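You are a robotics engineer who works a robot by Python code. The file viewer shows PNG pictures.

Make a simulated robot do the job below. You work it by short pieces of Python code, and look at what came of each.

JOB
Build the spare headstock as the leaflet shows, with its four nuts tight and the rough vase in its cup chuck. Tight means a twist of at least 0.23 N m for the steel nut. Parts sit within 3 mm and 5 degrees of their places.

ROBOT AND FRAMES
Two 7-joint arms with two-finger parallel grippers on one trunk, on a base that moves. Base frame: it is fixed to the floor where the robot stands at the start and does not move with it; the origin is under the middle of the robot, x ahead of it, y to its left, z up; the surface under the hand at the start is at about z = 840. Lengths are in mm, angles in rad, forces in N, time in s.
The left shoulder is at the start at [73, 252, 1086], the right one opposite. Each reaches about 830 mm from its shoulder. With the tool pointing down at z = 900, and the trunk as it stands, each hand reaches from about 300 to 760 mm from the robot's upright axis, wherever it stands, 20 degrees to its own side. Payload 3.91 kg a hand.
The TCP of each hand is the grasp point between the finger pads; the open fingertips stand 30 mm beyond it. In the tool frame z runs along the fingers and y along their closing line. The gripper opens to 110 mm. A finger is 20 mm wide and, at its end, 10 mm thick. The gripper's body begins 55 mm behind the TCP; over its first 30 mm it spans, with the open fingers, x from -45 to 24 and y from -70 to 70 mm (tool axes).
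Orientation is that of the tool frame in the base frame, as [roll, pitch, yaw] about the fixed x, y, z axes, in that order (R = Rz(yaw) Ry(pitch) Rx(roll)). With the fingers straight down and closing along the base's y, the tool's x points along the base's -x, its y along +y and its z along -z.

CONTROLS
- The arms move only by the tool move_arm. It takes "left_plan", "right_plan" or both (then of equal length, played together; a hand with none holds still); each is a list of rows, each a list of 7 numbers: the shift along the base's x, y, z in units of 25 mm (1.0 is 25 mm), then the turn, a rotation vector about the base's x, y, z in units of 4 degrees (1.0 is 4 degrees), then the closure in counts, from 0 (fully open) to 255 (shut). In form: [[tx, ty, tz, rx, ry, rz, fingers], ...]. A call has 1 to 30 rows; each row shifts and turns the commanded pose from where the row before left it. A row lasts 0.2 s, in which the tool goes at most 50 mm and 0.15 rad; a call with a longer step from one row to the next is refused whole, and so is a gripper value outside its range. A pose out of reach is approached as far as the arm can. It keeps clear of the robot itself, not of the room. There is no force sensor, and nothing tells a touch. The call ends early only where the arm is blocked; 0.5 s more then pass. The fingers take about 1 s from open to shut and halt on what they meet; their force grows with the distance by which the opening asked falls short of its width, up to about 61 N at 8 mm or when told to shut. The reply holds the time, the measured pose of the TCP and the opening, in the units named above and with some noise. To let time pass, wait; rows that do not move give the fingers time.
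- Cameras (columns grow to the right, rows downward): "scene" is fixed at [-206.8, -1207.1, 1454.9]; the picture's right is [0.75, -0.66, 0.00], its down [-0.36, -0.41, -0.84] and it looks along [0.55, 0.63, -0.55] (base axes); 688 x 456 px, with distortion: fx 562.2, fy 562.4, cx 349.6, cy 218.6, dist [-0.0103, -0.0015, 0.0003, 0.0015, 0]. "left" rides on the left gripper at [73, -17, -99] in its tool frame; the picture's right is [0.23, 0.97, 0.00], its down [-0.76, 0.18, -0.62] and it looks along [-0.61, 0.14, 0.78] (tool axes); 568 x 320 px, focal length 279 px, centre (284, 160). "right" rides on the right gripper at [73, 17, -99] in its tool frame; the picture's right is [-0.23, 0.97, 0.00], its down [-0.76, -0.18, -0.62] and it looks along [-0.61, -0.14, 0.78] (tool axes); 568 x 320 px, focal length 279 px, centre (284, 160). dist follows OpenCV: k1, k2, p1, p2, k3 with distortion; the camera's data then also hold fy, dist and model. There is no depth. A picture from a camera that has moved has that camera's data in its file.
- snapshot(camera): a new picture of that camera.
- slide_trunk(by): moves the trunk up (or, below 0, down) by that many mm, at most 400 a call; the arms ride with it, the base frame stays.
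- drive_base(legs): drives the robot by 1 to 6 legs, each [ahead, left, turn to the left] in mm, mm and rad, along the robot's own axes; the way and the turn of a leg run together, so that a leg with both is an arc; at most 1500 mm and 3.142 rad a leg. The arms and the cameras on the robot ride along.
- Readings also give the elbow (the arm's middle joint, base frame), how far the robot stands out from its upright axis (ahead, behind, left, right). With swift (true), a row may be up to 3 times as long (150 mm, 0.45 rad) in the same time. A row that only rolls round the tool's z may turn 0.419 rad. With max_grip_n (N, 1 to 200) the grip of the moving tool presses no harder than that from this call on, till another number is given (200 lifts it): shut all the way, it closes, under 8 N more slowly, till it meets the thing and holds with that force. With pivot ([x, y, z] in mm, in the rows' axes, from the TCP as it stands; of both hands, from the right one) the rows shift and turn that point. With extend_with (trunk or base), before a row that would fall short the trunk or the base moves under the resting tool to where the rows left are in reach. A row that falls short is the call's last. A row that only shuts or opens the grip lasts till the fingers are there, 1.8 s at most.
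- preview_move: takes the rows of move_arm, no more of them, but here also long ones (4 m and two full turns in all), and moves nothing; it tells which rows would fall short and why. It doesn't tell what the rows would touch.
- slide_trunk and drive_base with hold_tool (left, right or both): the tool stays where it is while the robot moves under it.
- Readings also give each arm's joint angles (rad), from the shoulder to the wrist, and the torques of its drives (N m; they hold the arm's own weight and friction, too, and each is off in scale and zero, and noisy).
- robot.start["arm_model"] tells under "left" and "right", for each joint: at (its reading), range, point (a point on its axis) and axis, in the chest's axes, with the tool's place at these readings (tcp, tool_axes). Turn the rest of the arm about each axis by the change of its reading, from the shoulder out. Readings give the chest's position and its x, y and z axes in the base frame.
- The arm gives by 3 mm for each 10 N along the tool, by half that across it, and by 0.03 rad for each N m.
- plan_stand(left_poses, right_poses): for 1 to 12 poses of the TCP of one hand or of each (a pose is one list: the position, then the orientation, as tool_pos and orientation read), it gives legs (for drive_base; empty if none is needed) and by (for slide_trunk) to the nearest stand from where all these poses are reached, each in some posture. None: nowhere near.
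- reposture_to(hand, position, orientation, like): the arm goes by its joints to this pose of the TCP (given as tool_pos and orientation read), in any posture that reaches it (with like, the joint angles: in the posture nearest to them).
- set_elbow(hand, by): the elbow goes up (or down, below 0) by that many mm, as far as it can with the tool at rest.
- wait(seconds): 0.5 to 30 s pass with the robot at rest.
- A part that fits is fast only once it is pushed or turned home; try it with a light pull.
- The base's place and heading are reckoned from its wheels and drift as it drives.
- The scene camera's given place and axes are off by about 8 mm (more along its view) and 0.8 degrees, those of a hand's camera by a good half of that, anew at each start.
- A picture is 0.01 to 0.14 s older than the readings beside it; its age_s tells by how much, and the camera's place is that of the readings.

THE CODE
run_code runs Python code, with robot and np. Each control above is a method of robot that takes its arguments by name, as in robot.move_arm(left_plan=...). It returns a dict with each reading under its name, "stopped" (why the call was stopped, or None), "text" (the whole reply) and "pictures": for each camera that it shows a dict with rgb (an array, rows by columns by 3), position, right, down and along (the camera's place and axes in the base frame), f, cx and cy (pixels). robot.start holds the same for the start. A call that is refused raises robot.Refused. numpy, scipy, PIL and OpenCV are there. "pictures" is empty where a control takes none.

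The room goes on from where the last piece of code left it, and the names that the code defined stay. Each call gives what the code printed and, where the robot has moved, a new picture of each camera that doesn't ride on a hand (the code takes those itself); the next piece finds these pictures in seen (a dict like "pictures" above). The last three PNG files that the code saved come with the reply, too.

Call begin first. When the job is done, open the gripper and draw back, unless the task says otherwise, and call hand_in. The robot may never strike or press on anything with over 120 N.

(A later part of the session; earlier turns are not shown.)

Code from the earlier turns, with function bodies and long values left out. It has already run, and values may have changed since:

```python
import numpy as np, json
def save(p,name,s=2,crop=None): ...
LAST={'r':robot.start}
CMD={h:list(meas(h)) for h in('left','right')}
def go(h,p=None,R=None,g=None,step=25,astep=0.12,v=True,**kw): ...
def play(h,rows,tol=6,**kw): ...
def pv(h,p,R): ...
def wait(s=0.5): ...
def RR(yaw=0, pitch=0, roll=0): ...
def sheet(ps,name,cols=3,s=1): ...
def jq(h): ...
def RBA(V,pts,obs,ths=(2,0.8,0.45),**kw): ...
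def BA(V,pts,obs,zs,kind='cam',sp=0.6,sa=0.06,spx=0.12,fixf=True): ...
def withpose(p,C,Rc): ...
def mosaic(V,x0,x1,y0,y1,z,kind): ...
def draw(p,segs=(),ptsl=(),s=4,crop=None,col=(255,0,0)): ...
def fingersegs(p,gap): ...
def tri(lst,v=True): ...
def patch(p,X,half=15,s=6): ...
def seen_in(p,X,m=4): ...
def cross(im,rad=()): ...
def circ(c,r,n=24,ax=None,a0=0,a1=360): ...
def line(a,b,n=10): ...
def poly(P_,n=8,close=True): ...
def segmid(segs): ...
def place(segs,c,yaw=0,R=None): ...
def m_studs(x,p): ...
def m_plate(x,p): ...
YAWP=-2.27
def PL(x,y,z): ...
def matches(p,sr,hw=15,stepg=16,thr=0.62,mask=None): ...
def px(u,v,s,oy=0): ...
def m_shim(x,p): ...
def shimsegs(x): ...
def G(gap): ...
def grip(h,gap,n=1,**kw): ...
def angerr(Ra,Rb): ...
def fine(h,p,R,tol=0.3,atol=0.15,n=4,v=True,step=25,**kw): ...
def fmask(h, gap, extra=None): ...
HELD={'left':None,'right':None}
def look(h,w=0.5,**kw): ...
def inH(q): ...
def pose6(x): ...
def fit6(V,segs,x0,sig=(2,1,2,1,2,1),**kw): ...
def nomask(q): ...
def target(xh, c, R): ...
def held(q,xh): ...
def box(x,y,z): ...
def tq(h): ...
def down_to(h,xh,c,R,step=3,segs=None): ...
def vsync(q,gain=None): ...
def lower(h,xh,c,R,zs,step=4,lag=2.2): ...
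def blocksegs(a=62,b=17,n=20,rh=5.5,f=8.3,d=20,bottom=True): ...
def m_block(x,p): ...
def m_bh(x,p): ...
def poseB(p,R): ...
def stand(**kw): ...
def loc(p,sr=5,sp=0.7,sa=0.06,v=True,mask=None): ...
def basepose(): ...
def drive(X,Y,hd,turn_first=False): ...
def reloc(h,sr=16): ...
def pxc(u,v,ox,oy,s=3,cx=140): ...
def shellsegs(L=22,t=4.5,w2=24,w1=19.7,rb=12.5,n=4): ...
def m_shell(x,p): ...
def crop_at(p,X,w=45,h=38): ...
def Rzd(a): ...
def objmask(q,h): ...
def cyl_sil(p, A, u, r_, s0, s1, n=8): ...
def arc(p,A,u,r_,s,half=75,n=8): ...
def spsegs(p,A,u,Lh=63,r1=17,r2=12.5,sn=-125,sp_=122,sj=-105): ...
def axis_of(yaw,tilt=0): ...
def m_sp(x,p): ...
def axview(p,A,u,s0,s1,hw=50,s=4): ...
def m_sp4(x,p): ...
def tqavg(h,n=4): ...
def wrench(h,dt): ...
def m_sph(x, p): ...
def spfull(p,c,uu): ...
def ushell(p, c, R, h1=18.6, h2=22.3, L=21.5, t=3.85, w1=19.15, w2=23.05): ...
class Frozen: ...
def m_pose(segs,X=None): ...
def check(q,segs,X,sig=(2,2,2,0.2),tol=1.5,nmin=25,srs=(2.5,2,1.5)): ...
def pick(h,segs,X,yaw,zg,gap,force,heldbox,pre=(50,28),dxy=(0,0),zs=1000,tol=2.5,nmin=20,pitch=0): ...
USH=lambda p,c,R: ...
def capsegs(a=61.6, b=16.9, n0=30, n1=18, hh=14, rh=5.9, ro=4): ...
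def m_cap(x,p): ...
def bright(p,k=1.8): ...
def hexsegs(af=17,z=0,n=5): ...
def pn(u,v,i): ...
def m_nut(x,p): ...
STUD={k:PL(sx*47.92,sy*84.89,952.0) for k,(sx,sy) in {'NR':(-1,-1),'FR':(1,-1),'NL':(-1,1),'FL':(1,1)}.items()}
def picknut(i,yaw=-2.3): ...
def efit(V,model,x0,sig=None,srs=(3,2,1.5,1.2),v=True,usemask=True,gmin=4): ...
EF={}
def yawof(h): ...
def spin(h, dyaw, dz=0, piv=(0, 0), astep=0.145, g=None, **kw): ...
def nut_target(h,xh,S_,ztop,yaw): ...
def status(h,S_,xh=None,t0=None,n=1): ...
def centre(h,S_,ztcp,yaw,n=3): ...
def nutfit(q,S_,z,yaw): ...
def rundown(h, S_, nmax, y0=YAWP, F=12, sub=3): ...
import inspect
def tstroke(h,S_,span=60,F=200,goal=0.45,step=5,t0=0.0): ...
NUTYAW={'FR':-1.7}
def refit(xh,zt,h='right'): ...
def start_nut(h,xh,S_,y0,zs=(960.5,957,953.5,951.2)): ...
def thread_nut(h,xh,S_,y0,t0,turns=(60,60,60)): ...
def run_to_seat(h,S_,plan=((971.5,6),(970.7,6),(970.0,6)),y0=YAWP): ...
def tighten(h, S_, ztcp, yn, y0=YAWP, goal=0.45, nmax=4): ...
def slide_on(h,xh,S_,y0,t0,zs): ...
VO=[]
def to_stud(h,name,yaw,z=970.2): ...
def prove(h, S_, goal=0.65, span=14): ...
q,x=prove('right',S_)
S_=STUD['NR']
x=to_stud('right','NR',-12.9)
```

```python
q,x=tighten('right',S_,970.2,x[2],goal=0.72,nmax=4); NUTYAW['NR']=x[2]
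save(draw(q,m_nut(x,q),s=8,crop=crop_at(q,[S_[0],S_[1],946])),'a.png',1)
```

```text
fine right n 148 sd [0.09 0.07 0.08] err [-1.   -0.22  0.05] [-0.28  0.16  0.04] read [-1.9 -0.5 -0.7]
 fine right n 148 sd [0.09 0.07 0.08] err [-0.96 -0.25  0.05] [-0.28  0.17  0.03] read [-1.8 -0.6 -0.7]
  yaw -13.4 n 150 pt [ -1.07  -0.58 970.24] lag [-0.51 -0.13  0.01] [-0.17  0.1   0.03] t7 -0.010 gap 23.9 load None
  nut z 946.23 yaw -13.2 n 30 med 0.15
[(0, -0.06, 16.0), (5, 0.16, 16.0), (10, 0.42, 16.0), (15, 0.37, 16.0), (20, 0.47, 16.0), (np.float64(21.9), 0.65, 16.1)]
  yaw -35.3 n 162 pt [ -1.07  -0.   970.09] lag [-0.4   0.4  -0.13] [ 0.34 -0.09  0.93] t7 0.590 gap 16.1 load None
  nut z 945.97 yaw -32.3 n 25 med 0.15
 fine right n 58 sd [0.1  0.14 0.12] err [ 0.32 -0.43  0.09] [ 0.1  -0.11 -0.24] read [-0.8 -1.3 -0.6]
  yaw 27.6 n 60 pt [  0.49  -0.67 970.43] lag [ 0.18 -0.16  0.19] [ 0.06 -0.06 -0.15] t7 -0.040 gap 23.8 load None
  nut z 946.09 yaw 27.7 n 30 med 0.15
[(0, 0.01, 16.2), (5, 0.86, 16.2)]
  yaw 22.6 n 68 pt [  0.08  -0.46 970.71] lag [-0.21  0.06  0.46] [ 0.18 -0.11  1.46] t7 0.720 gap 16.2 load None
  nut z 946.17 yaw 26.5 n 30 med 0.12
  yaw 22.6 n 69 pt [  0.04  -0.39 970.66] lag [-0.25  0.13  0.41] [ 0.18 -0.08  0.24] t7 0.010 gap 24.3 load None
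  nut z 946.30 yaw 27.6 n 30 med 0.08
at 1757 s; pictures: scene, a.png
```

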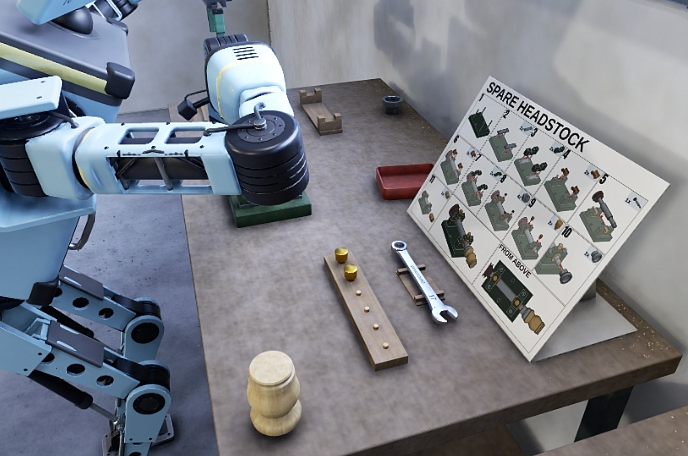

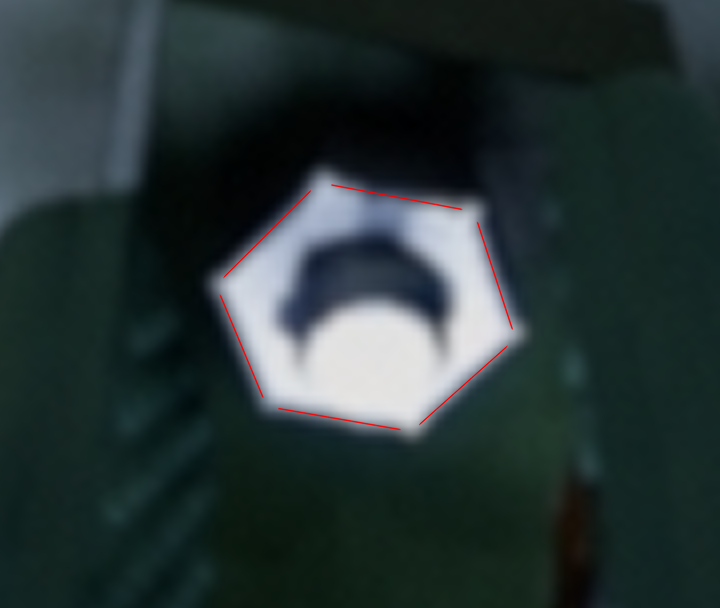

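```python
centre('right',S_,970.2,27.5,n=2)
q,x=prove('right',S_,goal=0.55); NUTYAW['NR']=x[2]
S_=STUD['FR']
x=to_stud('right','FR',-1.7)
q,x=tighten('right',S_,970.0,x[2],goal=0.62,nmax=4); NUTYAW['FR']=x[2]
save(draw(q,m_nut(x,q),s=8,crop=crop_at(q,[S_[0],S_[1],946])),'a.png',1)
```

```text
fine right n 58 sd [0.1  0.14 0.13] err [-0.08 -0.23  0.6 ] [ 0.27 -0.15  0.18] read [-1.3 -1.  -0.5]
 fine right n 58 sd [0.11 0.14 0.13] err [-0.1  -0.03  0.66] [ 0.27 -0.14  0.16] read [-1.3 -1.  -0.5]
[(2, 0.7, 16.0)] hold [0.55, 0.62, 0.65, 0.61, 0.54, 0.62, 0.64, 0.65]
  yaw 25.6 n 53 pt [ -0.04  -0.31 970.52] lag [-0.13  0.   -0.01] [ 0.11 -0.18  1.14] t7 0.610 gap 16.0 load None
  nut z 945.80 yaw 27.8 n 29 med 0.16
  yaw 25.6 n 66 pt [ -0.04  -0.34 970.59] lag [-0.13 -0.02  0.06] [ 0.09 -0.13  0.15] t7 -0.020 gap 24.1 load None
  nut z 946.03 yaw 27.6 n 30 med 0.07
 fine right n 139 sd [0.09 0.09 0.06] err [-0.18 -1.34  0.96] [-0.23  0.1  -0.1 ] read [-1.6 -2.3 -0.2]
 fine right n 138 sd [0.09 0.09 0.06] err [-0.08 -0.48 -0.16] [-0.21  0.05 -0.06] read [ 0.2 -0.5 -0.1]
  nut z 944.81 yaw -0.1 n 30 med 0.12
 fine right n 116 sd [0.08 0.09 0.06] err [-0.98 -0.15 -0.61] [ 0.23 -0.11 -0.15] read [-1.4 -0.4 -0.4]
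 fine right n 117 sd [0.09 0.09 0.06] err [ 0.06 -0.59 -0.61] [ 0.25 -0.1  -0.14] read [ 0.  -1.3 -0.1]
 fine right n 121 sd [0.08 0.09 0.06] err [ 0.29  0.07 -0.47] [-0.06  0.03  0.2 ] read [ 0.2 -0.7  0.1]
  yaw -0.0 n 122 pt [  0.31  -0.21 969.64] lag [ 0.16  0.09 -0.13] [-0.04  0.03  0.12] t7 0.000 gap 24.1 load None
  nut z 945.01 yaw -0.7 n 30 med 0.18
[(0, -0.12, 15.8), (5, 0.59, 15.8), (10, 0.58, 15.9), (15, 0.54, 15.9), (20, 0.65, 16.2), (25, 0.63, 16.2)]
  yaw -25.0 n 128 pt [  0.36  -0.53 969.46] lag [ 0.36 -0.26 -0.3 ] [-0.4   0.14  0.61] t7 0.440 gap 16.2 load None
  nut z 945.22 yaw -21.7 n 28 med 0.20
  yaw -25.0 n 128 pt [ -0.41   0.69 970.5 ] lag [-0.41  0.96  0.74] [-0.25  0.03  0.33] t7 -0.030 gap 24.2 load None
  nut z 944.92 yaw -22.7 n 29 med 0.18
at 1786 s; pictures: scene, a.png
```

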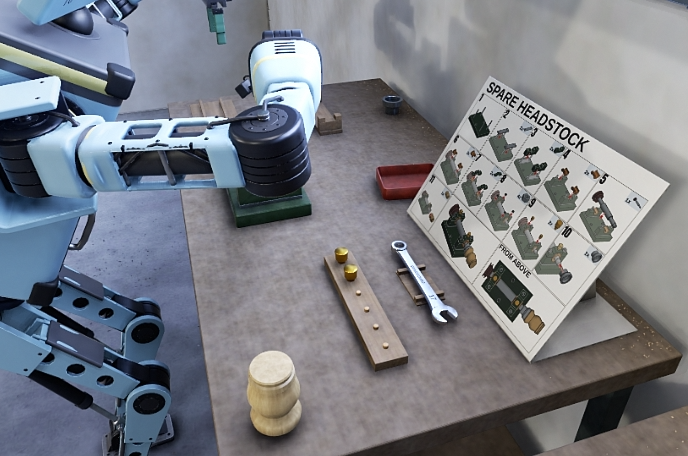

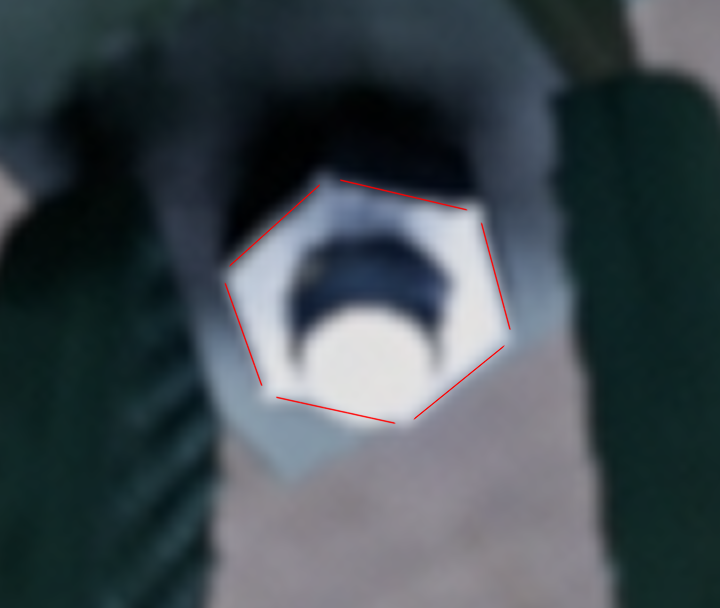

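```python
q,x=tighten('right',S_,970.0,x[2],goal=0.8,nmax=2); NUTYAW['FR']=x[2]
save(draw(q,m_nut(x,q),s=8,crop=crop_at(q,[S_[0],S_[1],946])),'a.png',1)
```

```text
fine right n 126 sd [0.08 0.08 0.05] err [-0.37  0.96  0.37] [-0.3   0.02 -0.04] read [-0.3 -0.5  0.4]
 fine right n 122 sd [0.09 0.08 0.05] err [0.7  0.59 0.4 ] [-0.27  0.07 -0.05] read [-0.4  1.   0.2]
  yaw -22.7 n 127 pt [  0.55   0.22 970.38] lag [0.33 0.23 0.18] [-0.16  0.04 -0.03] t7 0.000 gap 24.2 load None
  nut z 944.96 yaw -22.0 n 30 med 0.17
[(0, -0.05, 15.7), (5, 0.63, 16.0), (10, 0.62, 16.4), (np.float64(12.6), 0.67, 16.4)]
  yaw -35.3 n 136 pt [  0.29  -0.52 970.39] lag [ 0.13 -0.55  0.19] [0.04 0.19 0.73] t7 0.470 gap 16.4 load None
  nut z 945.07 yaw -31.4 n 27 med 0.20
 fine right n 40 sd [0.11 0.14 0.12] err [-0.68 -1.23 -0.31] [-0.05 -0.02 -0.03] read [-1.5 -1.2 -1.2]
 fine right n 39 sd [0.12 0.14 0.12] err [ 0.73 -0.52 -0.34] [-0.07  0.02 -0.03] read [ 1.3  0.4 -1.9]
  yaw 28.6 n 39 pt [  0.84  -0.73 969.72] lag [ 0.32 -0.19 -0.11] [-0.06  0.01 -0.03] t7 -0.010 gap 24.0 load None
  nut z 944.59 yaw 27.5 n 30 med 0.08
[(0, -0.02, 16.1), (5, 0.63, 16.2), (10, 0.73, 16.1), (15, 0.7, 16.2), (20, 0.73, 16.2), (25, 0.69, 16.3), (30, 0.66, 16.9), (35, 0.55, 17.3)]
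  yaw -6.4 n 125 pt [  0.41  -0.44 969.79] lag [ 0.08  0.14 -0.04] [-0.11 -0.06  0.72] t7 0.280 gap 17.3 load None
  nut z 945.48 yaw 3.9 n 26 med 0.26
  yaw -6.4 n 128 pt [  0.27  -0.52 970.75] lag [-0.06  0.07  0.92] [-0.06 -0.13  0.05] t7 -0.020 gap 24.4 load None
  nut z 944.81 yaw 9.4 n 29 med 0.14
at 1807 s; pictures: scene, a.png
```

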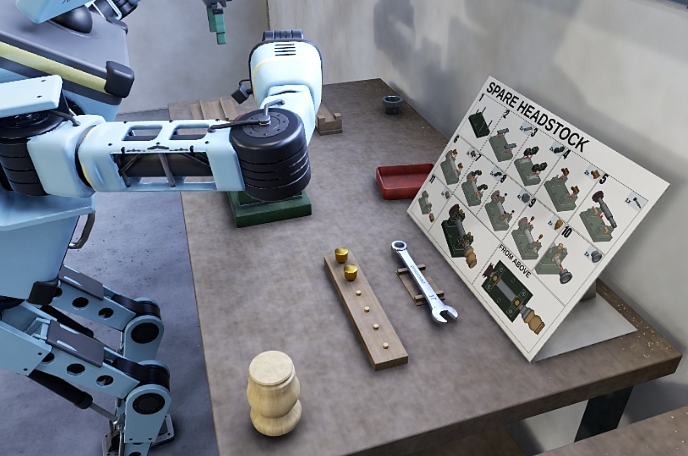

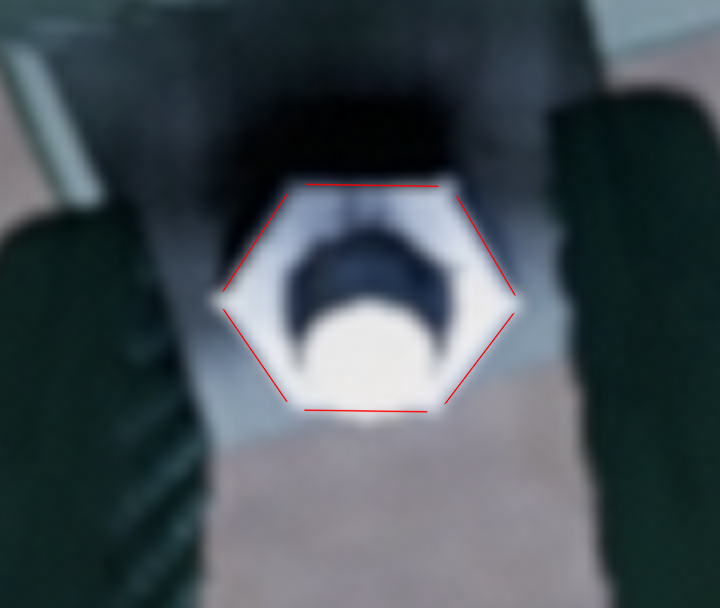

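```python
centre('right',S_,970.0,9.0,n=2)
q,x=prove('right',S_,goal=0.62,span=8); NUTYAW['FR']=x[2]
```

```text
fine right n 111 sd [0.09 0.09 0.07] err [ 0.34 -0.2   0.11] [-0.04 -0.08  0.29] read [-0.  -0.5 -0.4]
[(2, 0.42, 15.6), (4, 0.6, 15.7), (6, 0.68, 16.1)] hold [0.5, 0.36, 0.32, 0.29, 0.27, 0.26, 0.15, 0.22]
  yaw 3.1 n 118 pt [  0.79  -0.33 970.12] lag [0.6  0.1  0.06] [-0.06 -0.04  0.48] t7 0.160 gap 16.1 load None
  nut z 945.08 yaw 5.0 n 28 med 0.09
  yaw 3.1 n 113 pt [  0.79   0.14 970.16] lag [0.6  0.57 0.1 ] [-0.04 -0.06 -0.06] t7 -0.010 gap 24.0 load None
  nut z 945.02 yaw 6.2 n 30 med 0.16
at 1818 s; pictures: scene
```

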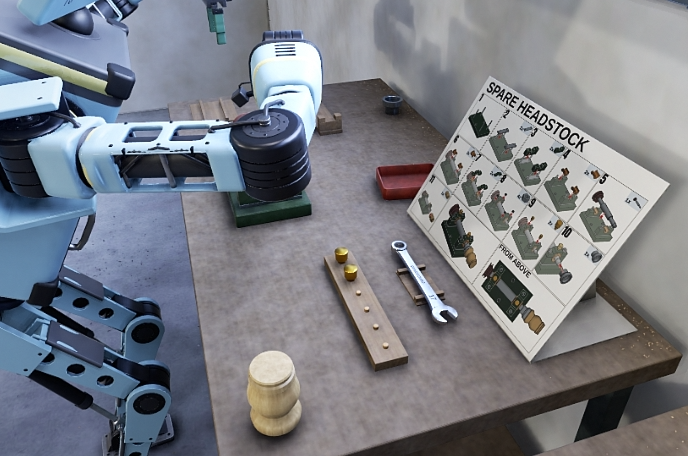

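```python
def creep(h,S_,yn,ztcp=970.0,y0=YAWP,maxdeg=45):
    tot=0
    while tot<maxdeg:
        play(h,[[0,0,0,0,0,0,G(24)]])
        ys=y0+33-((y0+33-yn)%60)
        if ys-(y0-34)<6: ys+=60
        spin(h,ys-yawof(h),0,(0,0.33))
        p_,R_=target(np.array([0,0.33,0,0,0,0]),[S_[0],S_[1],ztcp],Rzd(ys)); fine(h,p_,R_,n=2,tol=0.5,atol=0.35,step=3,v=False)
        r=play(h,[[0,0,0,0,0,0,255]],max_grip_n=200); g0=r[h+'_finger_gap']; log=[]; firm=False
        while yawof(h)>y0-34 and len(log)<14:
            r=spin(h,-1.5,0,(0,0.33),astep=0.05); a=float(tq(h)[6]); wait(1.0); b=float(tq(h)[6]); g=LAST['r'][h+'_finger_gap']; log.append((a,b,g))
            if b>0.55: 
                hold=[round(float(tqavg(h,1)[6]),2) for i in range(8)]; print('hold',hold)
                if np.mean(hold[-3:])>0.42: firm=True; break
            if g>g0+0.8: break
        print(log)
        play(h,[[0,0,0,0,0,0,G(24)]]); q=look(h,v=False); x=nutfit(q,S_,945,yawof(h)+2); d=(ys-x[2]); tot+=d; yn=x[2]; print('turned %.1f total %.1f'%(d,tot))
        if firm or d<1: break
    return q,x,firm
q,x,firm=creep('right',S_,6.2); print(firm); NUTYAW['FR']=x[2]
save(draw(q,m_nut(x,q),s=3),'a.png',1)
```

```text
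hold [0.62, 0.56, 0.61, 0.52, 0.53, 0.52, 0.48, 0.54]
[(0.31, 0.27, 15.9), (0.49, 0.31, 15.9), (0.57, 0.34, 16.0), (0.67, 0.34, 16.0), (0.66, 0.36, 16.0), (0.61, 0.55, 16.0), (0.82, 0.68, 16.2)]
  nut z 944.81 yaw 0.9 n 30 med 0.17
turned 5.3 total 5.3
True
at 1838 s; pictures: scene, a.png
```

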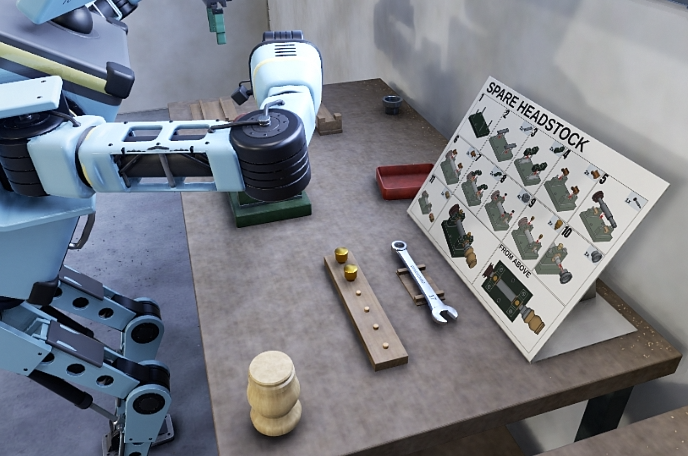

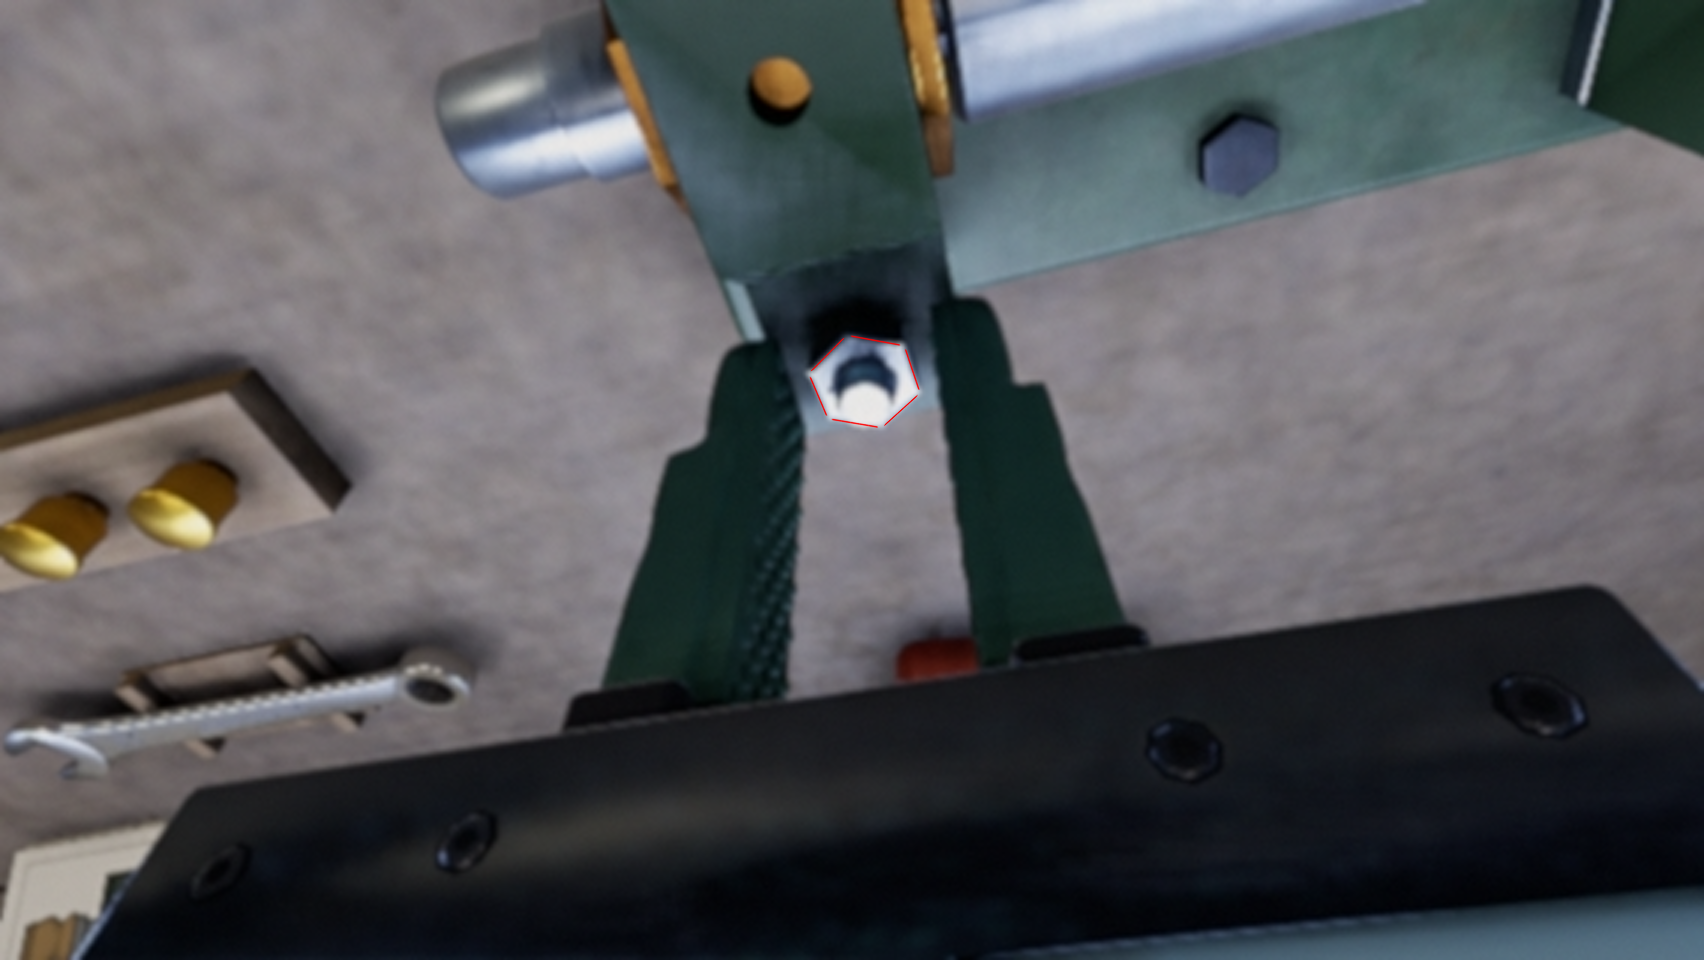

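```python
centre('right',S_,970.0,0.7,n=2)
q,x=prove('right',S_,goal=0.6,span=8); NUTYAW['FR']=x[2]
S_=STUD['FL']
x=to_stud('right','FL',-7.2,970.0)
q,x=prove('right',S_,goal=0.6,span=8); NUTYAW['FL']=x[2]
print(NUTYAW)
p,R=CMD['right']; go('right',[p[0],p[1],1015],R,step=8,v=False)
```

```text
fine right n 121 sd [0.08 0.09 0.06] err [ 0.15 -0.34 -0.29] [-0.01  0.04 -0.02] read [-0.8 -1.5 -0.6]
[(2, 0.6, 15.9)] hold [0.56, 0.5, 0.47, 0.43, 0.47, 0.41, 0.46, 0.49]
  yaw -1.3 n 118 pt [ -0.02  -0.49 969.64] lag [-0.09  0.01 -0.22] [-0.   -0.07  0.95] t7 0.510 gap 15.9 load None
  nut z 944.73 yaw 0.5 n 28 med 0.09
  yaw -1.3 n 119 pt [  0.02  -0.57 969.61] lag [-0.04 -0.08 -0.24] [-0.03 -0.04 -0.08] t7 0.000 gap 23.8 load None
  nut z 944.72 yaw 0.9 n 30 med 0.17
 fine right n 86 sd [0.12 0.12 0.12] err [ 0.4  -0.01  0.24] [-0.04 -0.23  0.05] read [ 0.6 -0.2 -1. ]
  nut z 945.12 yaw -7.1 n 30 med 0.08
 fine right n 62 sd [0.12 0.12 0.12] err [0.39 0.01 0.43] [ 0.18  0.23 -0.08] read [ 0.6  0.7 -0.4]
[(2, 0.41, 16.2), (4, 0.7, 16.3)] hold [0.62, 0.59, 0.55, 0.54, 0.49, 0.58, 0.56, 0.5]
  yaw -11.1 n 64 pt [  0.74  -0.23 970.29] lag [0.61 0.09 0.08] [-0.3   0.21  1.14] t7 0.500 gap 16.3 load None
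  nut z 945.11 yaw -8.3 n 28 med 0.09
  yaw -11.1 n 62 pt [  0.76   0.34 970.3 ] lag [0.63 0.66 0.09] [0.18 0.03 0.16] t7 0.000 gap 24.1 load None
  nut z 944.96 yaw -7.7 n 30 med 0.10
{'FR': np.float64(0.8825156761077046), 'NR': np.float64(27.629190045690446), 'NL': np.float64(24.266699048676337), 'FL': np.float64(-7.671883731240768)}
at 1868 s; pictures: scene
```

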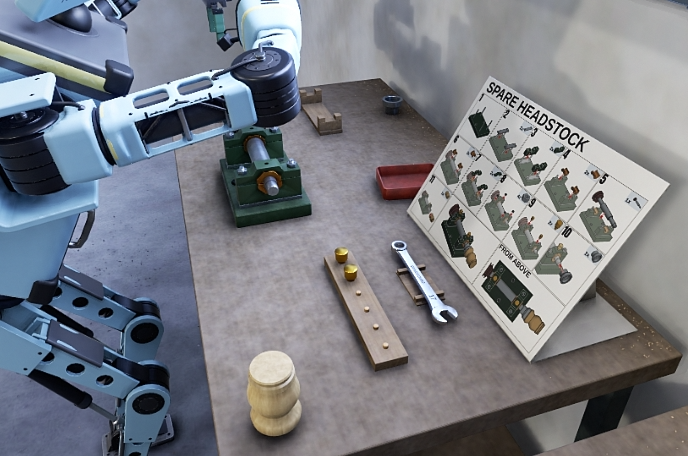

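```python
HOLE={'L':np.array([428.5,-74.6,950.4]),'R':np.array([422.0,-245.8,950.4])}
VH={}
for k in 'LR':
    VH[k]=[]
    for yaw in ((-2.3,87.7,177.7) if k=='L' else (177.7,87.7,-2.3,-80)):
        c=HOLE[k]+Rzd(yaw)@np.array([10,0,0]); 
        spin('right',yaw-yawof('right') if abs(yaw-yawof('right'))<200 else (yaw-yawof('right'))%360,0)
        go('right',[c[0],c[1],1003],RR(yaw),g=G(40),step=25,v=False); q=look('right'); vsync(q); VH[k].append(q)
def m_hole(x,p): 
    c=circ([x[0],x[1],x[2]],x[3],16); return [c[i:i+2] for i in range(16)]
ims=[]
for k in 'LR':
    x=efit([nomask(q) for q in VH[k]],m_hole,list(HOLE[k])+[3.9],sig=[2,2,2,1],srs=(4,2.5,1.5),gmin=2); HOLE[k]=x[:3].copy()
    ims+=[draw(q,m_hole(x,q),s=6,crop=crop_at(q,x[:3],35,30)) for q in VH[k]]
sheet(ims,'a.png',4)
```

```text
loc right n 83 med 0.26 d [ 1.81 -0.86  0.98 -0.03 -0.1   0.1 ] sd [0.13 0.15 0.13] tcp [ 439.87  -74.86 1003.63] vs cmd [1.37 0.14 0.63] [ 0.28  0.17 -0.03]
loc right n 160 med 0.20 d [ 0.68 -0.89  0.94 -0.04 -0.11  0.07] sd [0.09 0.1  0.07] tcp [ 428.28  -64.21 1003.2 ] vs cmd [-0.62  0.39  0.2 ] [ 0.02 -0.07  0.13]
loc right n 98 med 0.13 d [ 0.73 -0.8  -0.55  0.02  0.04  0.02] sd [0.14 0.14 0.09] tcp [ 418.67  -73.26 1003.35] vs cmd [0.16 0.94 0.35] [ 0.21 -0.02  0.  ]
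loc right n 88 med 0.17 d [ 0.52  0.81 -0.03  0.11 -0.01  0.05] sd [0.13 0.11 0.11] tcp [ 411.92 -246.33 1003.36] vs cmd [-0.09 -0.93  0.36] [ 0.22  0.11 -0.02]
loc right n 72 med 0.18 d [ 0.14  0.23  0.03  0.02 -0.13  0.07] sd [0.16 0.14 0.13] tcp [ 423.08 -235.75 1002.77] vs cmd [ 0.67  0.05 -0.23] [-0.05  0.08  0.16]
loc right n 146 med 0.15 d [-0.27 -0.48  0.53 -0.07  0.01  0.11] sd [0.1  0.08 0.07] tcp [ 430.83 -246.72 1003.33] vs cmd [-1.16 -0.51  0.33] [ 0.01 -0.01  0.1 ]
loc right n 71 med 0.18 d [ 1.34 -0.3   0.33 -0.03  0.05  0.14] sd [0.17 0.13 0.11] tcp [ 424.46 -256.23 1002.57] vs cmd [ 0.72 -0.58 -0.43] [0.02 0.1  0.22]
fit [428.967 -74.767 950.899   3.817] 
  sd [0.04  0.044 0.1   0.029] n 48 med px 0.13
fit [ 421.587 -244.253  950.408    3.793] 
  sd [0.043 0.044 0.091 0.031] n 64 med px 0.32
at 1891 s; pictures: scene, a.png
```

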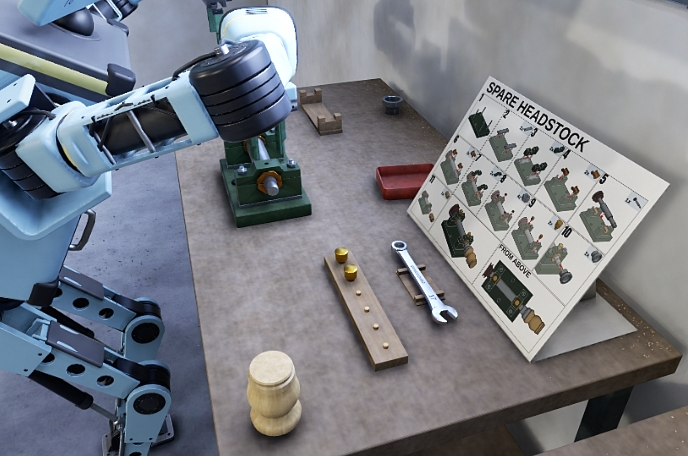

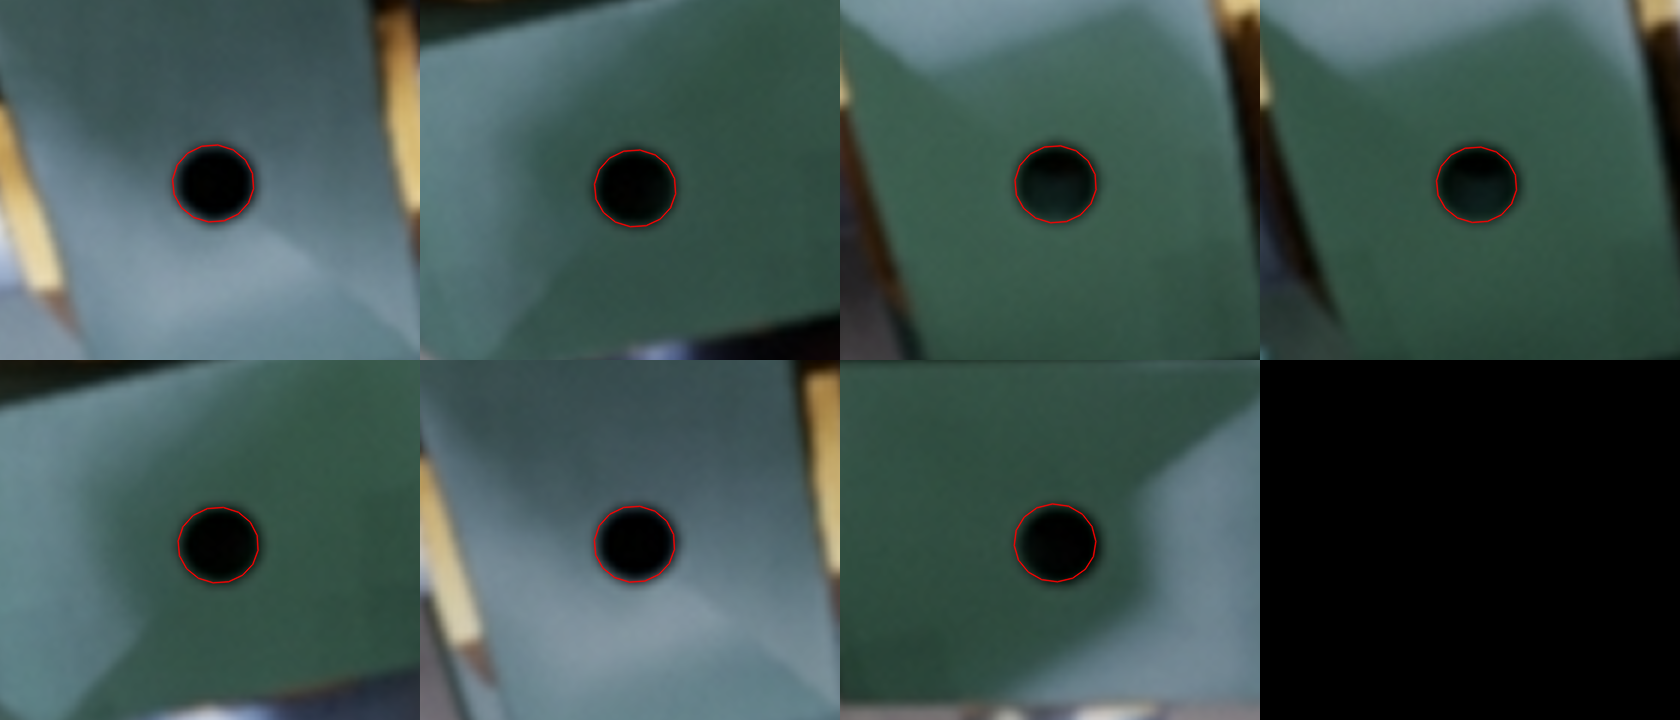

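```python
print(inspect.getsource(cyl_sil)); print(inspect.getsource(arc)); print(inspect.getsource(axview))
go('right',[430,-400,1020],RR(-2.3),step=30,v=False)
VO2=[]
for pos,yaw,pit in (((450,-497,935),-2.3,30),((440,-470,925),-2.3,42)):
    print(pv('right',pos,RR(yaw,pit))[:100])
    go('right',pos,RR(yaw,pit),g=G(100),step=20,v=False); q=look('right'); VO2.append(q)
sheet([draw(q,s=5,crop=crop_at(q,[492,-494,868],90,50)) for q in VO2],'a.png',2)
save(VO2[-1],'b.png',2)
```

```text
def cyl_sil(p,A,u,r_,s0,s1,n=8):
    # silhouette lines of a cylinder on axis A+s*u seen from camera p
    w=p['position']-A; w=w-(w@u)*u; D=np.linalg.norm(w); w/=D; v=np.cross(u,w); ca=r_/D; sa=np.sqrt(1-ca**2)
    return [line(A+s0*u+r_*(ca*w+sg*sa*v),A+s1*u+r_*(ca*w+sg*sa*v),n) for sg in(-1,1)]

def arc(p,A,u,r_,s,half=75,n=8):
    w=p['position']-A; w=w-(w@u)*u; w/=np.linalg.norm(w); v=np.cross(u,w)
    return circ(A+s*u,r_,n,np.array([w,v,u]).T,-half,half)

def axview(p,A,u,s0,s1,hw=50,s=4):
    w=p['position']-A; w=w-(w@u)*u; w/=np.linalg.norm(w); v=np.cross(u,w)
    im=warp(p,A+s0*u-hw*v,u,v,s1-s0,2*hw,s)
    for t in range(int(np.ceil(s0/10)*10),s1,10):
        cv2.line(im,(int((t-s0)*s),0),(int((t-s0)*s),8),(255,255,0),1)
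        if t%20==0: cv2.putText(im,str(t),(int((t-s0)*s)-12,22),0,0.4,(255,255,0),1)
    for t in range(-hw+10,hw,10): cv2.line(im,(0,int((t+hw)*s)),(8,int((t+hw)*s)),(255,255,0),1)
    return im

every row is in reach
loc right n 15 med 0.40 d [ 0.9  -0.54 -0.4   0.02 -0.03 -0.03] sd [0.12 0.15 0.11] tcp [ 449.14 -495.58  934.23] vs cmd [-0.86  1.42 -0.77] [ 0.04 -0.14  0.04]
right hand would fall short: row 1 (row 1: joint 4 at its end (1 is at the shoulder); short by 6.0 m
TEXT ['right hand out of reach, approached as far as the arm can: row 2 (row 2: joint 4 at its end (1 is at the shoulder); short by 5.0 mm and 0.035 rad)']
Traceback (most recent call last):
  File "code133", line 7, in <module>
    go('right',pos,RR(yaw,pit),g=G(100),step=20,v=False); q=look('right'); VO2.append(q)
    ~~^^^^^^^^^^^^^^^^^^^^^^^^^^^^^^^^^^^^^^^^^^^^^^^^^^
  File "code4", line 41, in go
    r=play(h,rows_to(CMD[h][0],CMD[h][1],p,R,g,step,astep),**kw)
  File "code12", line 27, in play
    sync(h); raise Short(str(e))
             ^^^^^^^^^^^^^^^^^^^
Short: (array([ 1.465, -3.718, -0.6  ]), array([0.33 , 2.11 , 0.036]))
at 1897 s; pictures: scene
```

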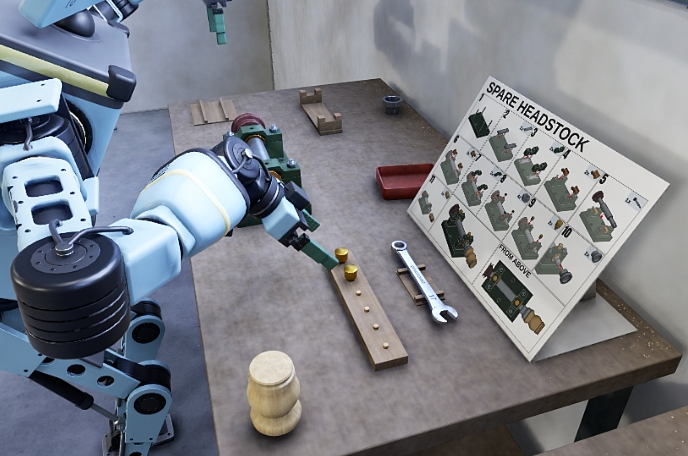

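```python
q=look('right'); VO2.append(q)
go('right',[470,-497,960],RR(-2.3,10),step=15,v=False); q=look('right'); vsync(q)
sheet([draw(q,s=5,crop=crop_at(q,[492,-494,868],90,50)) for q in VO2],'a.png',2)
```

```text
loc right n 5 med 0.52 d [-0.94  0.08  0.03  0.09 -0.02 -0.08] sd [0.15 0.15 0.13] tcp [ 442.1  -473.45  925.37] vs cmd [0.63 0.27 0.97] [ 0.08  0.07 -0.18]
loc right n 32 med 0.29 d [-0.69  0.5   0.69 -0.09 -0.03  0.06] sd [0.13 0.15 0.13] tcp [ 470.18 -496.23  962.55] vs cmd [0.18 0.77 2.55] [-0.1  -0.16  0.13]
at 1899 s; pictures: scene, a.png
```

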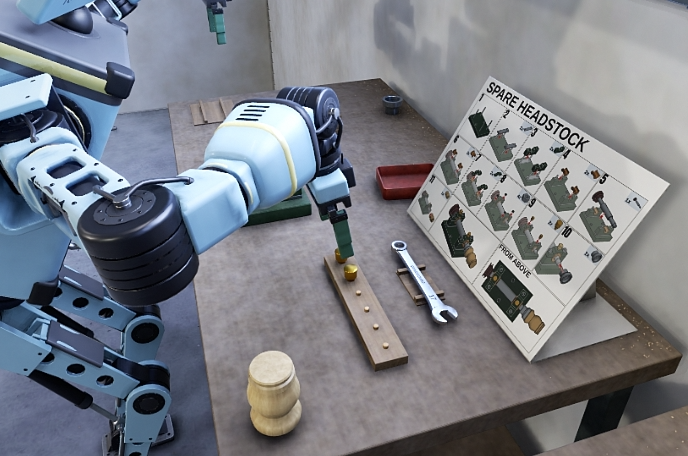

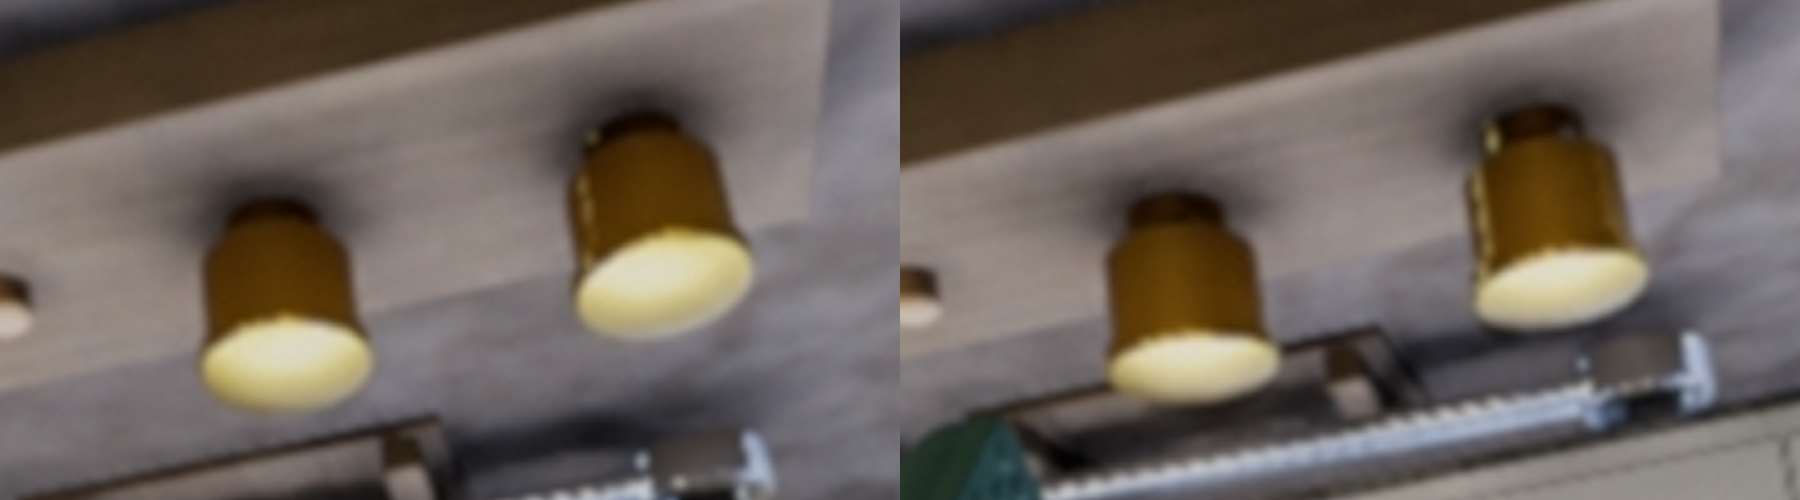

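```python
EZ=np.array([0,0,1.])
def segs_of(c): return [c[i:i+2] for i in range(len(c)-1)]
def m_oil(x,p):
    # x: X,Y,z lid rim,r lid,r body
    A=np.array([x[0],x[1],0.]); w=p['position']-A; a0=np.degrees(np.arctan2(w[1],w[0]))
    S=segs_of(circ([x[0],x[1],x[2]],x[3],16,a0=a0+75,a1=a0+285))
    hz=np.hypot(w[0],w[1])/(p['position'][2]-x[2])
    if hz>0.6:
        for l in cyl_sil(p,A,EZ,x[4],x[2]-15,x[2]-7,4): S+=list(l) if np.ndim(l)==3 else segs_of(np.array(l))
    return S
OIL=[]; ims=[]
VV=VO+VO2
for c in ((491.5,-517),(493,-470)):
    x=efit(VV,m_oil,[c[0],c[1],879,11,10],sig=[3,3,3,2,2],srs=(5,3,2,1.5),gmin=3); OIL.append(x)
    ims+=[draw(q,m_oil(x,q),s=5,crop=crop_at(q,[x[0],x[1],872],30,30)) for q in VV]
sheet(ims,'a.png',6)
```

```text
fit [ 491.042 -517.866  879.451   11.106   10.116] 
  sd [0.08  0.038 0.09  0.053 0.055] n 97 med px 0.23
fit [ 493.022 -467.931  879.808   11.168   10.219] 
  sd [0.061 0.033 0.076 0.043 0.054] n 97 med px 0.14
at 1899 s; pictures: a.png
```

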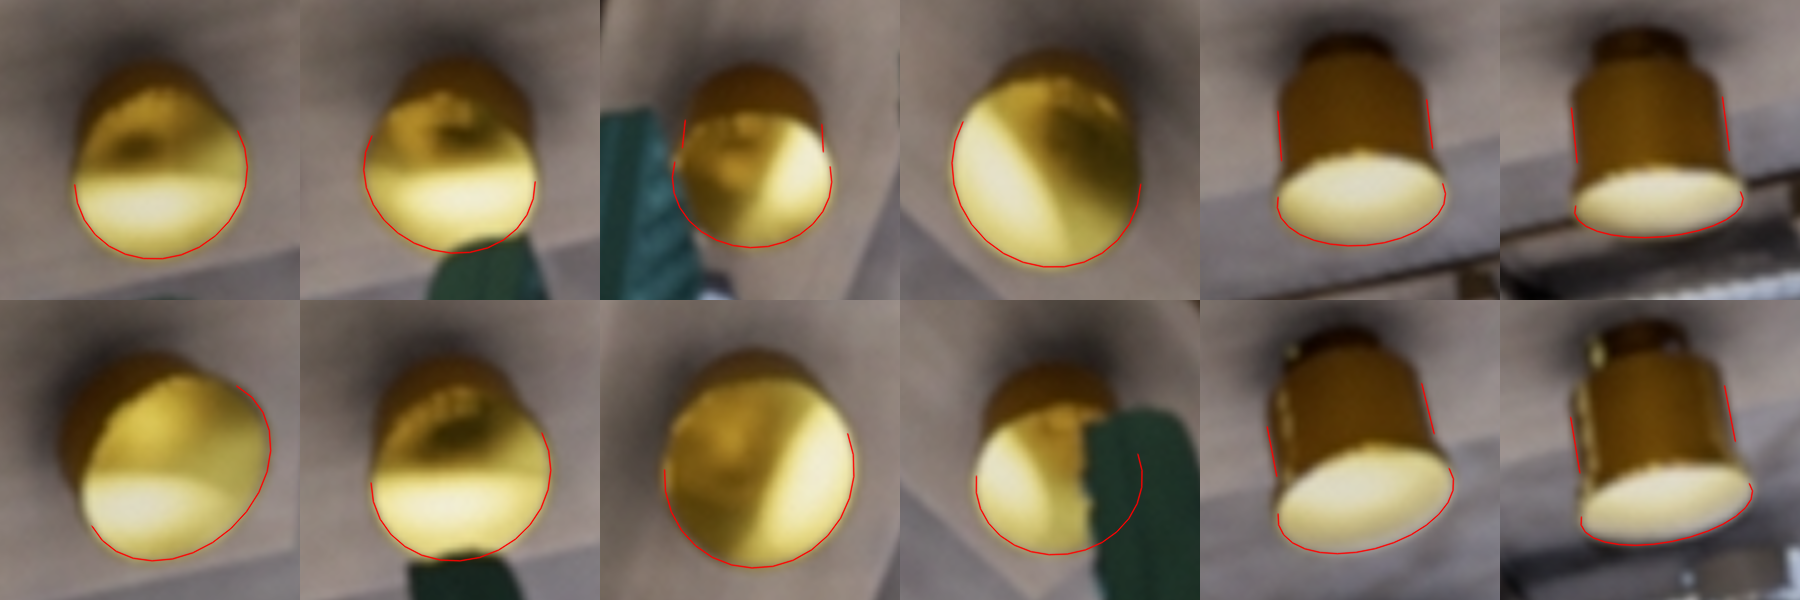

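```python
def pickoil(i,yaw=87.7,zg=895.0,h='right'):
    x=OIL[i].copy(); Rg=RR(yaw); off=Rzd(yaw)@np.array([0,-0.33,0])
    go(h,[x[0],x[1],975],Rg,g=G(36),step=25,v=False); q=look(h); vsync(q)
    for z in (940,918):
        q=fine(h,np.array([x[0],x[1],z])+off,Rg,n=2,tol=0.5,atol=0.4,step=10)
        xn=efit([q],m_oil,x,sig=[2,2,0.05,0.05,0.05],srs=(4,2.5,1.5),gmin=3)
        assert np.hypot(*(xn-x)[:2])<2 and EF['n']>=10
    go(h,np.array([x[0],x[1],zg+4])+off,Rg,step=5,v=False); q=look(h); vsync(q)
    q=fine(h,np.array([x[0],x[1],zg])+off,Rg,n=3,tol=0.45,atol=0.4,step=4)
    grip(h,0,max_grip_n=30); HELD[h]=[box((-12,12),(-12,12),(12,52))]
    qb=look(h); t0=tqavg(h,2)
    go(h,CMD[h][0]+[0,0,4],step=2,v=False); q1=status(h,[x[0],x[1]],None,t0)
    go(h,CMD[h][0]+[0,0,12],step=3,v=False); q2=status(h,[x[0],x[1]],None,t0)
    go(h,CMD[h][0]+[0,0,20],step=5,v=False); q3=look(h)
    sheet([draw(p,s=4,crop=(220,50,360,190)) for p in (q,qb,q1,q3)],'a.png',4,0.8)
    return qb,q3
qb,q3=pickoil(0)
```

```text
loc right n 111 med 0.15 d [ 1.13  0.98  0.25  0.01 -0.04 -0.01] sd [0.09 0.09 0.11] tcp [ 491.5  -518.28  974.29] vs cmd [ 0.46 -0.41 -0.71] [0.01 0.15 0.17]
 fine right n 72 sd [0.09 0.08 0.07] err [-0.12 -1.2  -1.05] [0.01 0.23 0.11] read [-1.2 -2.8 -2.9]
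 fine right n 68 sd [0.09 0.09 0.07] err [-0.16 -0.08 -0.88] [-0.18 -0.31  0.11] read [-1.2 -1.  -1.6]
fit [ 491.091 -517.752  879.452   11.118   10.116] 
  sd [0.08  0.122 0.05  0.044 0.05 ] n 16 med px 0.13
 fine right n 48 sd [0.09 0.08 0.08] err [-1.23  0.02  1.2 ] [-0.14 -0.28  0.11] read [-2.3 -1.4  0.7]
 fine right n 46 sd [0.09 0.08 0.07] err [0.44 0.51 0.02] [0.04 0.27 0.1 ] read [-0.2 -1.  -0.2]
fit [ 491.102 -518.024  879.453   11.121   10.116] 
  sd [0.079 0.122 0.05  0.045 0.05 ] n 16 med px 0.16
loc right n 31 med 0.23 d [ 0.22  0.75  0.15  0.05 -0.    0.07] sd [0.09 0.07 0.06] tcp [ 491.83 -517.43  898.61] vs cmd [ 0.46  0.45 -0.39] [0.08 0.22 0.08]
 fine right n 32 sd [0.07 0.07 0.07] err [-0.15  0.88 -0.38] [0.03 0.18 0.1 ] read [-1.2 -0.2 -1.7]
 fine right n 28 sd [0.08 0.08 0.09] err [-0.28  1.09 -0.6 ] [-0.22 -0.19 -0.39] read [-1.4 -0.1 -1.7]
 fine right n 30 sd [0.08 0.07 0.08] err [ 0.12 -0.63 -0.45] [ 0.29 -0.42  0.07] read [-0.3 -1.3 -0.7]
right gap 21.1
loc right n 38 med 0.23 d [ 1.32  0.39 -0.64  0.04 -0.04  0.13] sd [0.07 0.06 0.07] tcp [ 491.49 -518.38  894.45] vs cmd [ 0.06 -0.19 -0.32] [ 0.2  -0.25  0.09]
  yaw 87.7 n 37 pt [  0.65  -0.79 898.92] lag [ 0.26 -0.46  0.15] [ 0.17 -0.18  0.09] t7 -0.030 gap 21.1 load [-0.71 -0.66 -0.09  0.11 -0.1  -0.03]
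  yaw 87.7 n 46 pt [ -0.06  -0.77 910.77] lag [-0.45 -0.44 -0.01] [ 0.25 -0.28  0.07] t7 -0.010 gap 21.1 load [-2.65 -0.77 -0.15  0.09 -0.48 -0.01]
loc right n 64 med 0.21 d [ 0.39  0.32  0.13  0.02 -0.01  0.08] sd [0.09 0.08 0.07] tcp [ 491.03 -518.87  931.63] vs cmd [-0.41 -0.68  0.86] [ 0.19 -0.23  0.06]
at 1919 s; pictures: scene, a.png
```

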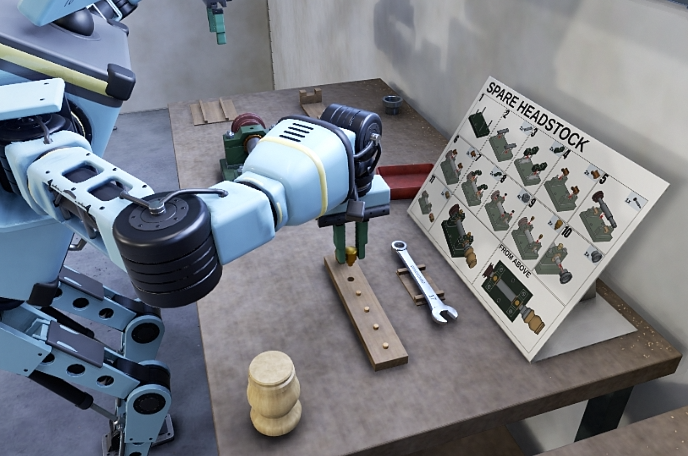

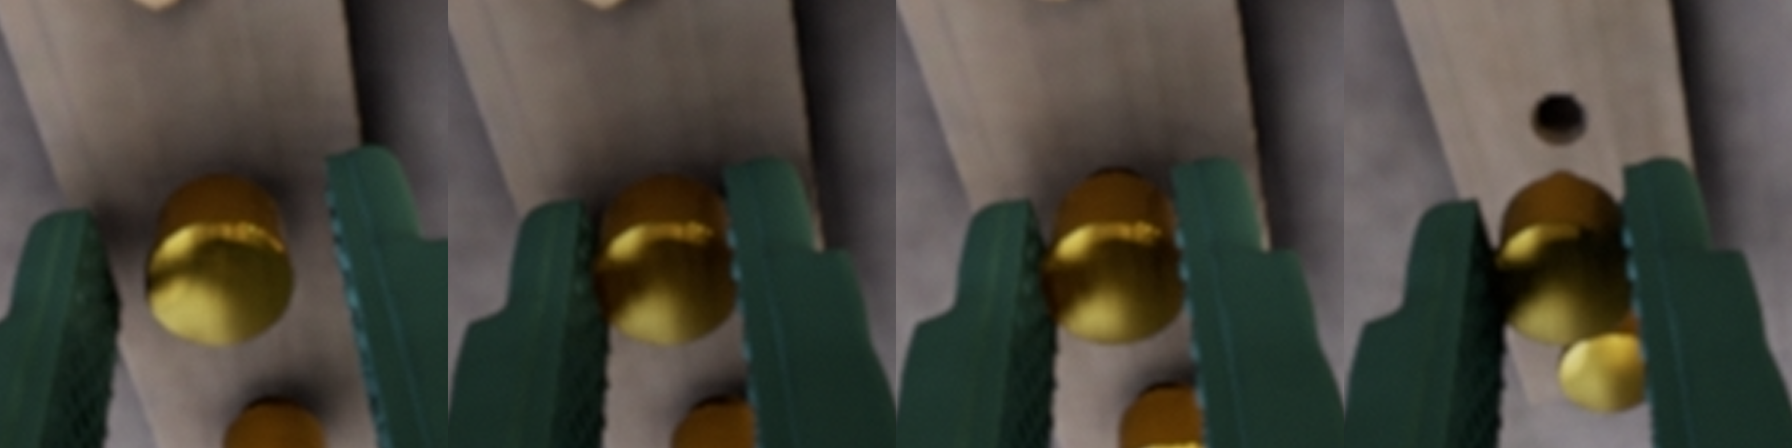

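```python
xo=np.array([0.5,0.45,-14.85,0,0,0])   # lid rim in the hand
go('right',CMD['right'][0]*[1,1,0]+[0,0,1030],step=25,v=False)
Hc=HOLE['L']
p_,R_=target(xo,[Hc[0],Hc[1],Hc[2]+23.6+38],Rzd(87.7)); go('right',p_,R_,step=30)
qr=fine('right',p_,R_,n=2,tol=0.6,atol=0.4)
pl=np.array([400,50,1015.]); Rl=RR(-52,33); print(pv('left',pl,Rl))
```

```text
right at [ 427.803  -77.608 1026.   ] err [-1.6 -2.3 -1.3] [ 0.2 -0.   0.1] gap 21.1
 fine right n 196 sd [0.09 0.11 0.07] err [-1.86 -1.98 -0.85] [ 0.17 -0.1   0.11] read [-1.4 -2.7 -1.4]
 fine right n 196 sd [0.09 0.11 0.07] err [-0.36  0.51  0.04] [ 0.17 -0.09  0.12] read [-1.3  0.  -0.3]
every row is in reach
at 1926 s; pictures: scene
```

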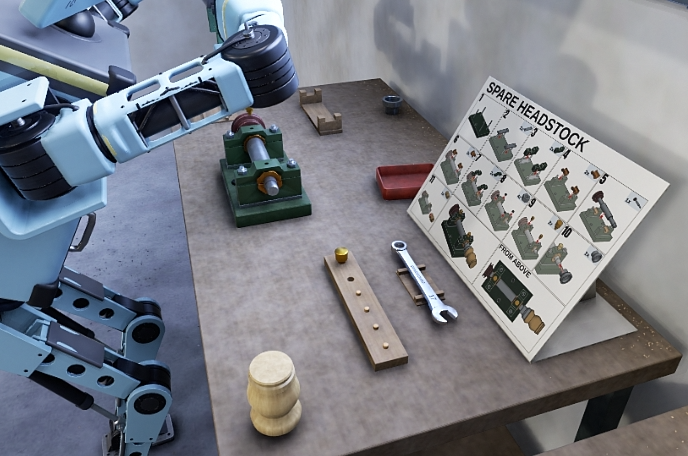

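```python
go('left',[410,150,1050],RR(-30,20),step=25,v=False)
go('left',pl,Rl,step=20)
ql=look('left')
c=held(qr,xo)[0]; print(c)
save(draw(ql,ptsl=[c,c-[0,0,23.6],Hc],s=2),'a.png',1)
save(draw(ql,ptsl=[c,c-[0,0,23.6],Hc],s=8,crop=crop_at(ql,c-[0,0,30],50,55)),'b.png',1)
```

```text
left at [ 398.348   48.601 1013.7  ] err [-1.7 -1.4 -1.3] [-0.   0.3  0.4] gap 110.1
loc left n 46 med 0.14 d [-0.12  0.29 -0.69 -0.03  0.05 -0.01] sd [0.24 0.22 0.16] tcp [ 398.45   48.83 1015.33] vs cmd [-1.55 -1.17  0.33] [0.05 0.16 0.22]
[ 428.628  -74.213 1012.545]
at 1931 s; pictures: scene, a.png, b.png
```

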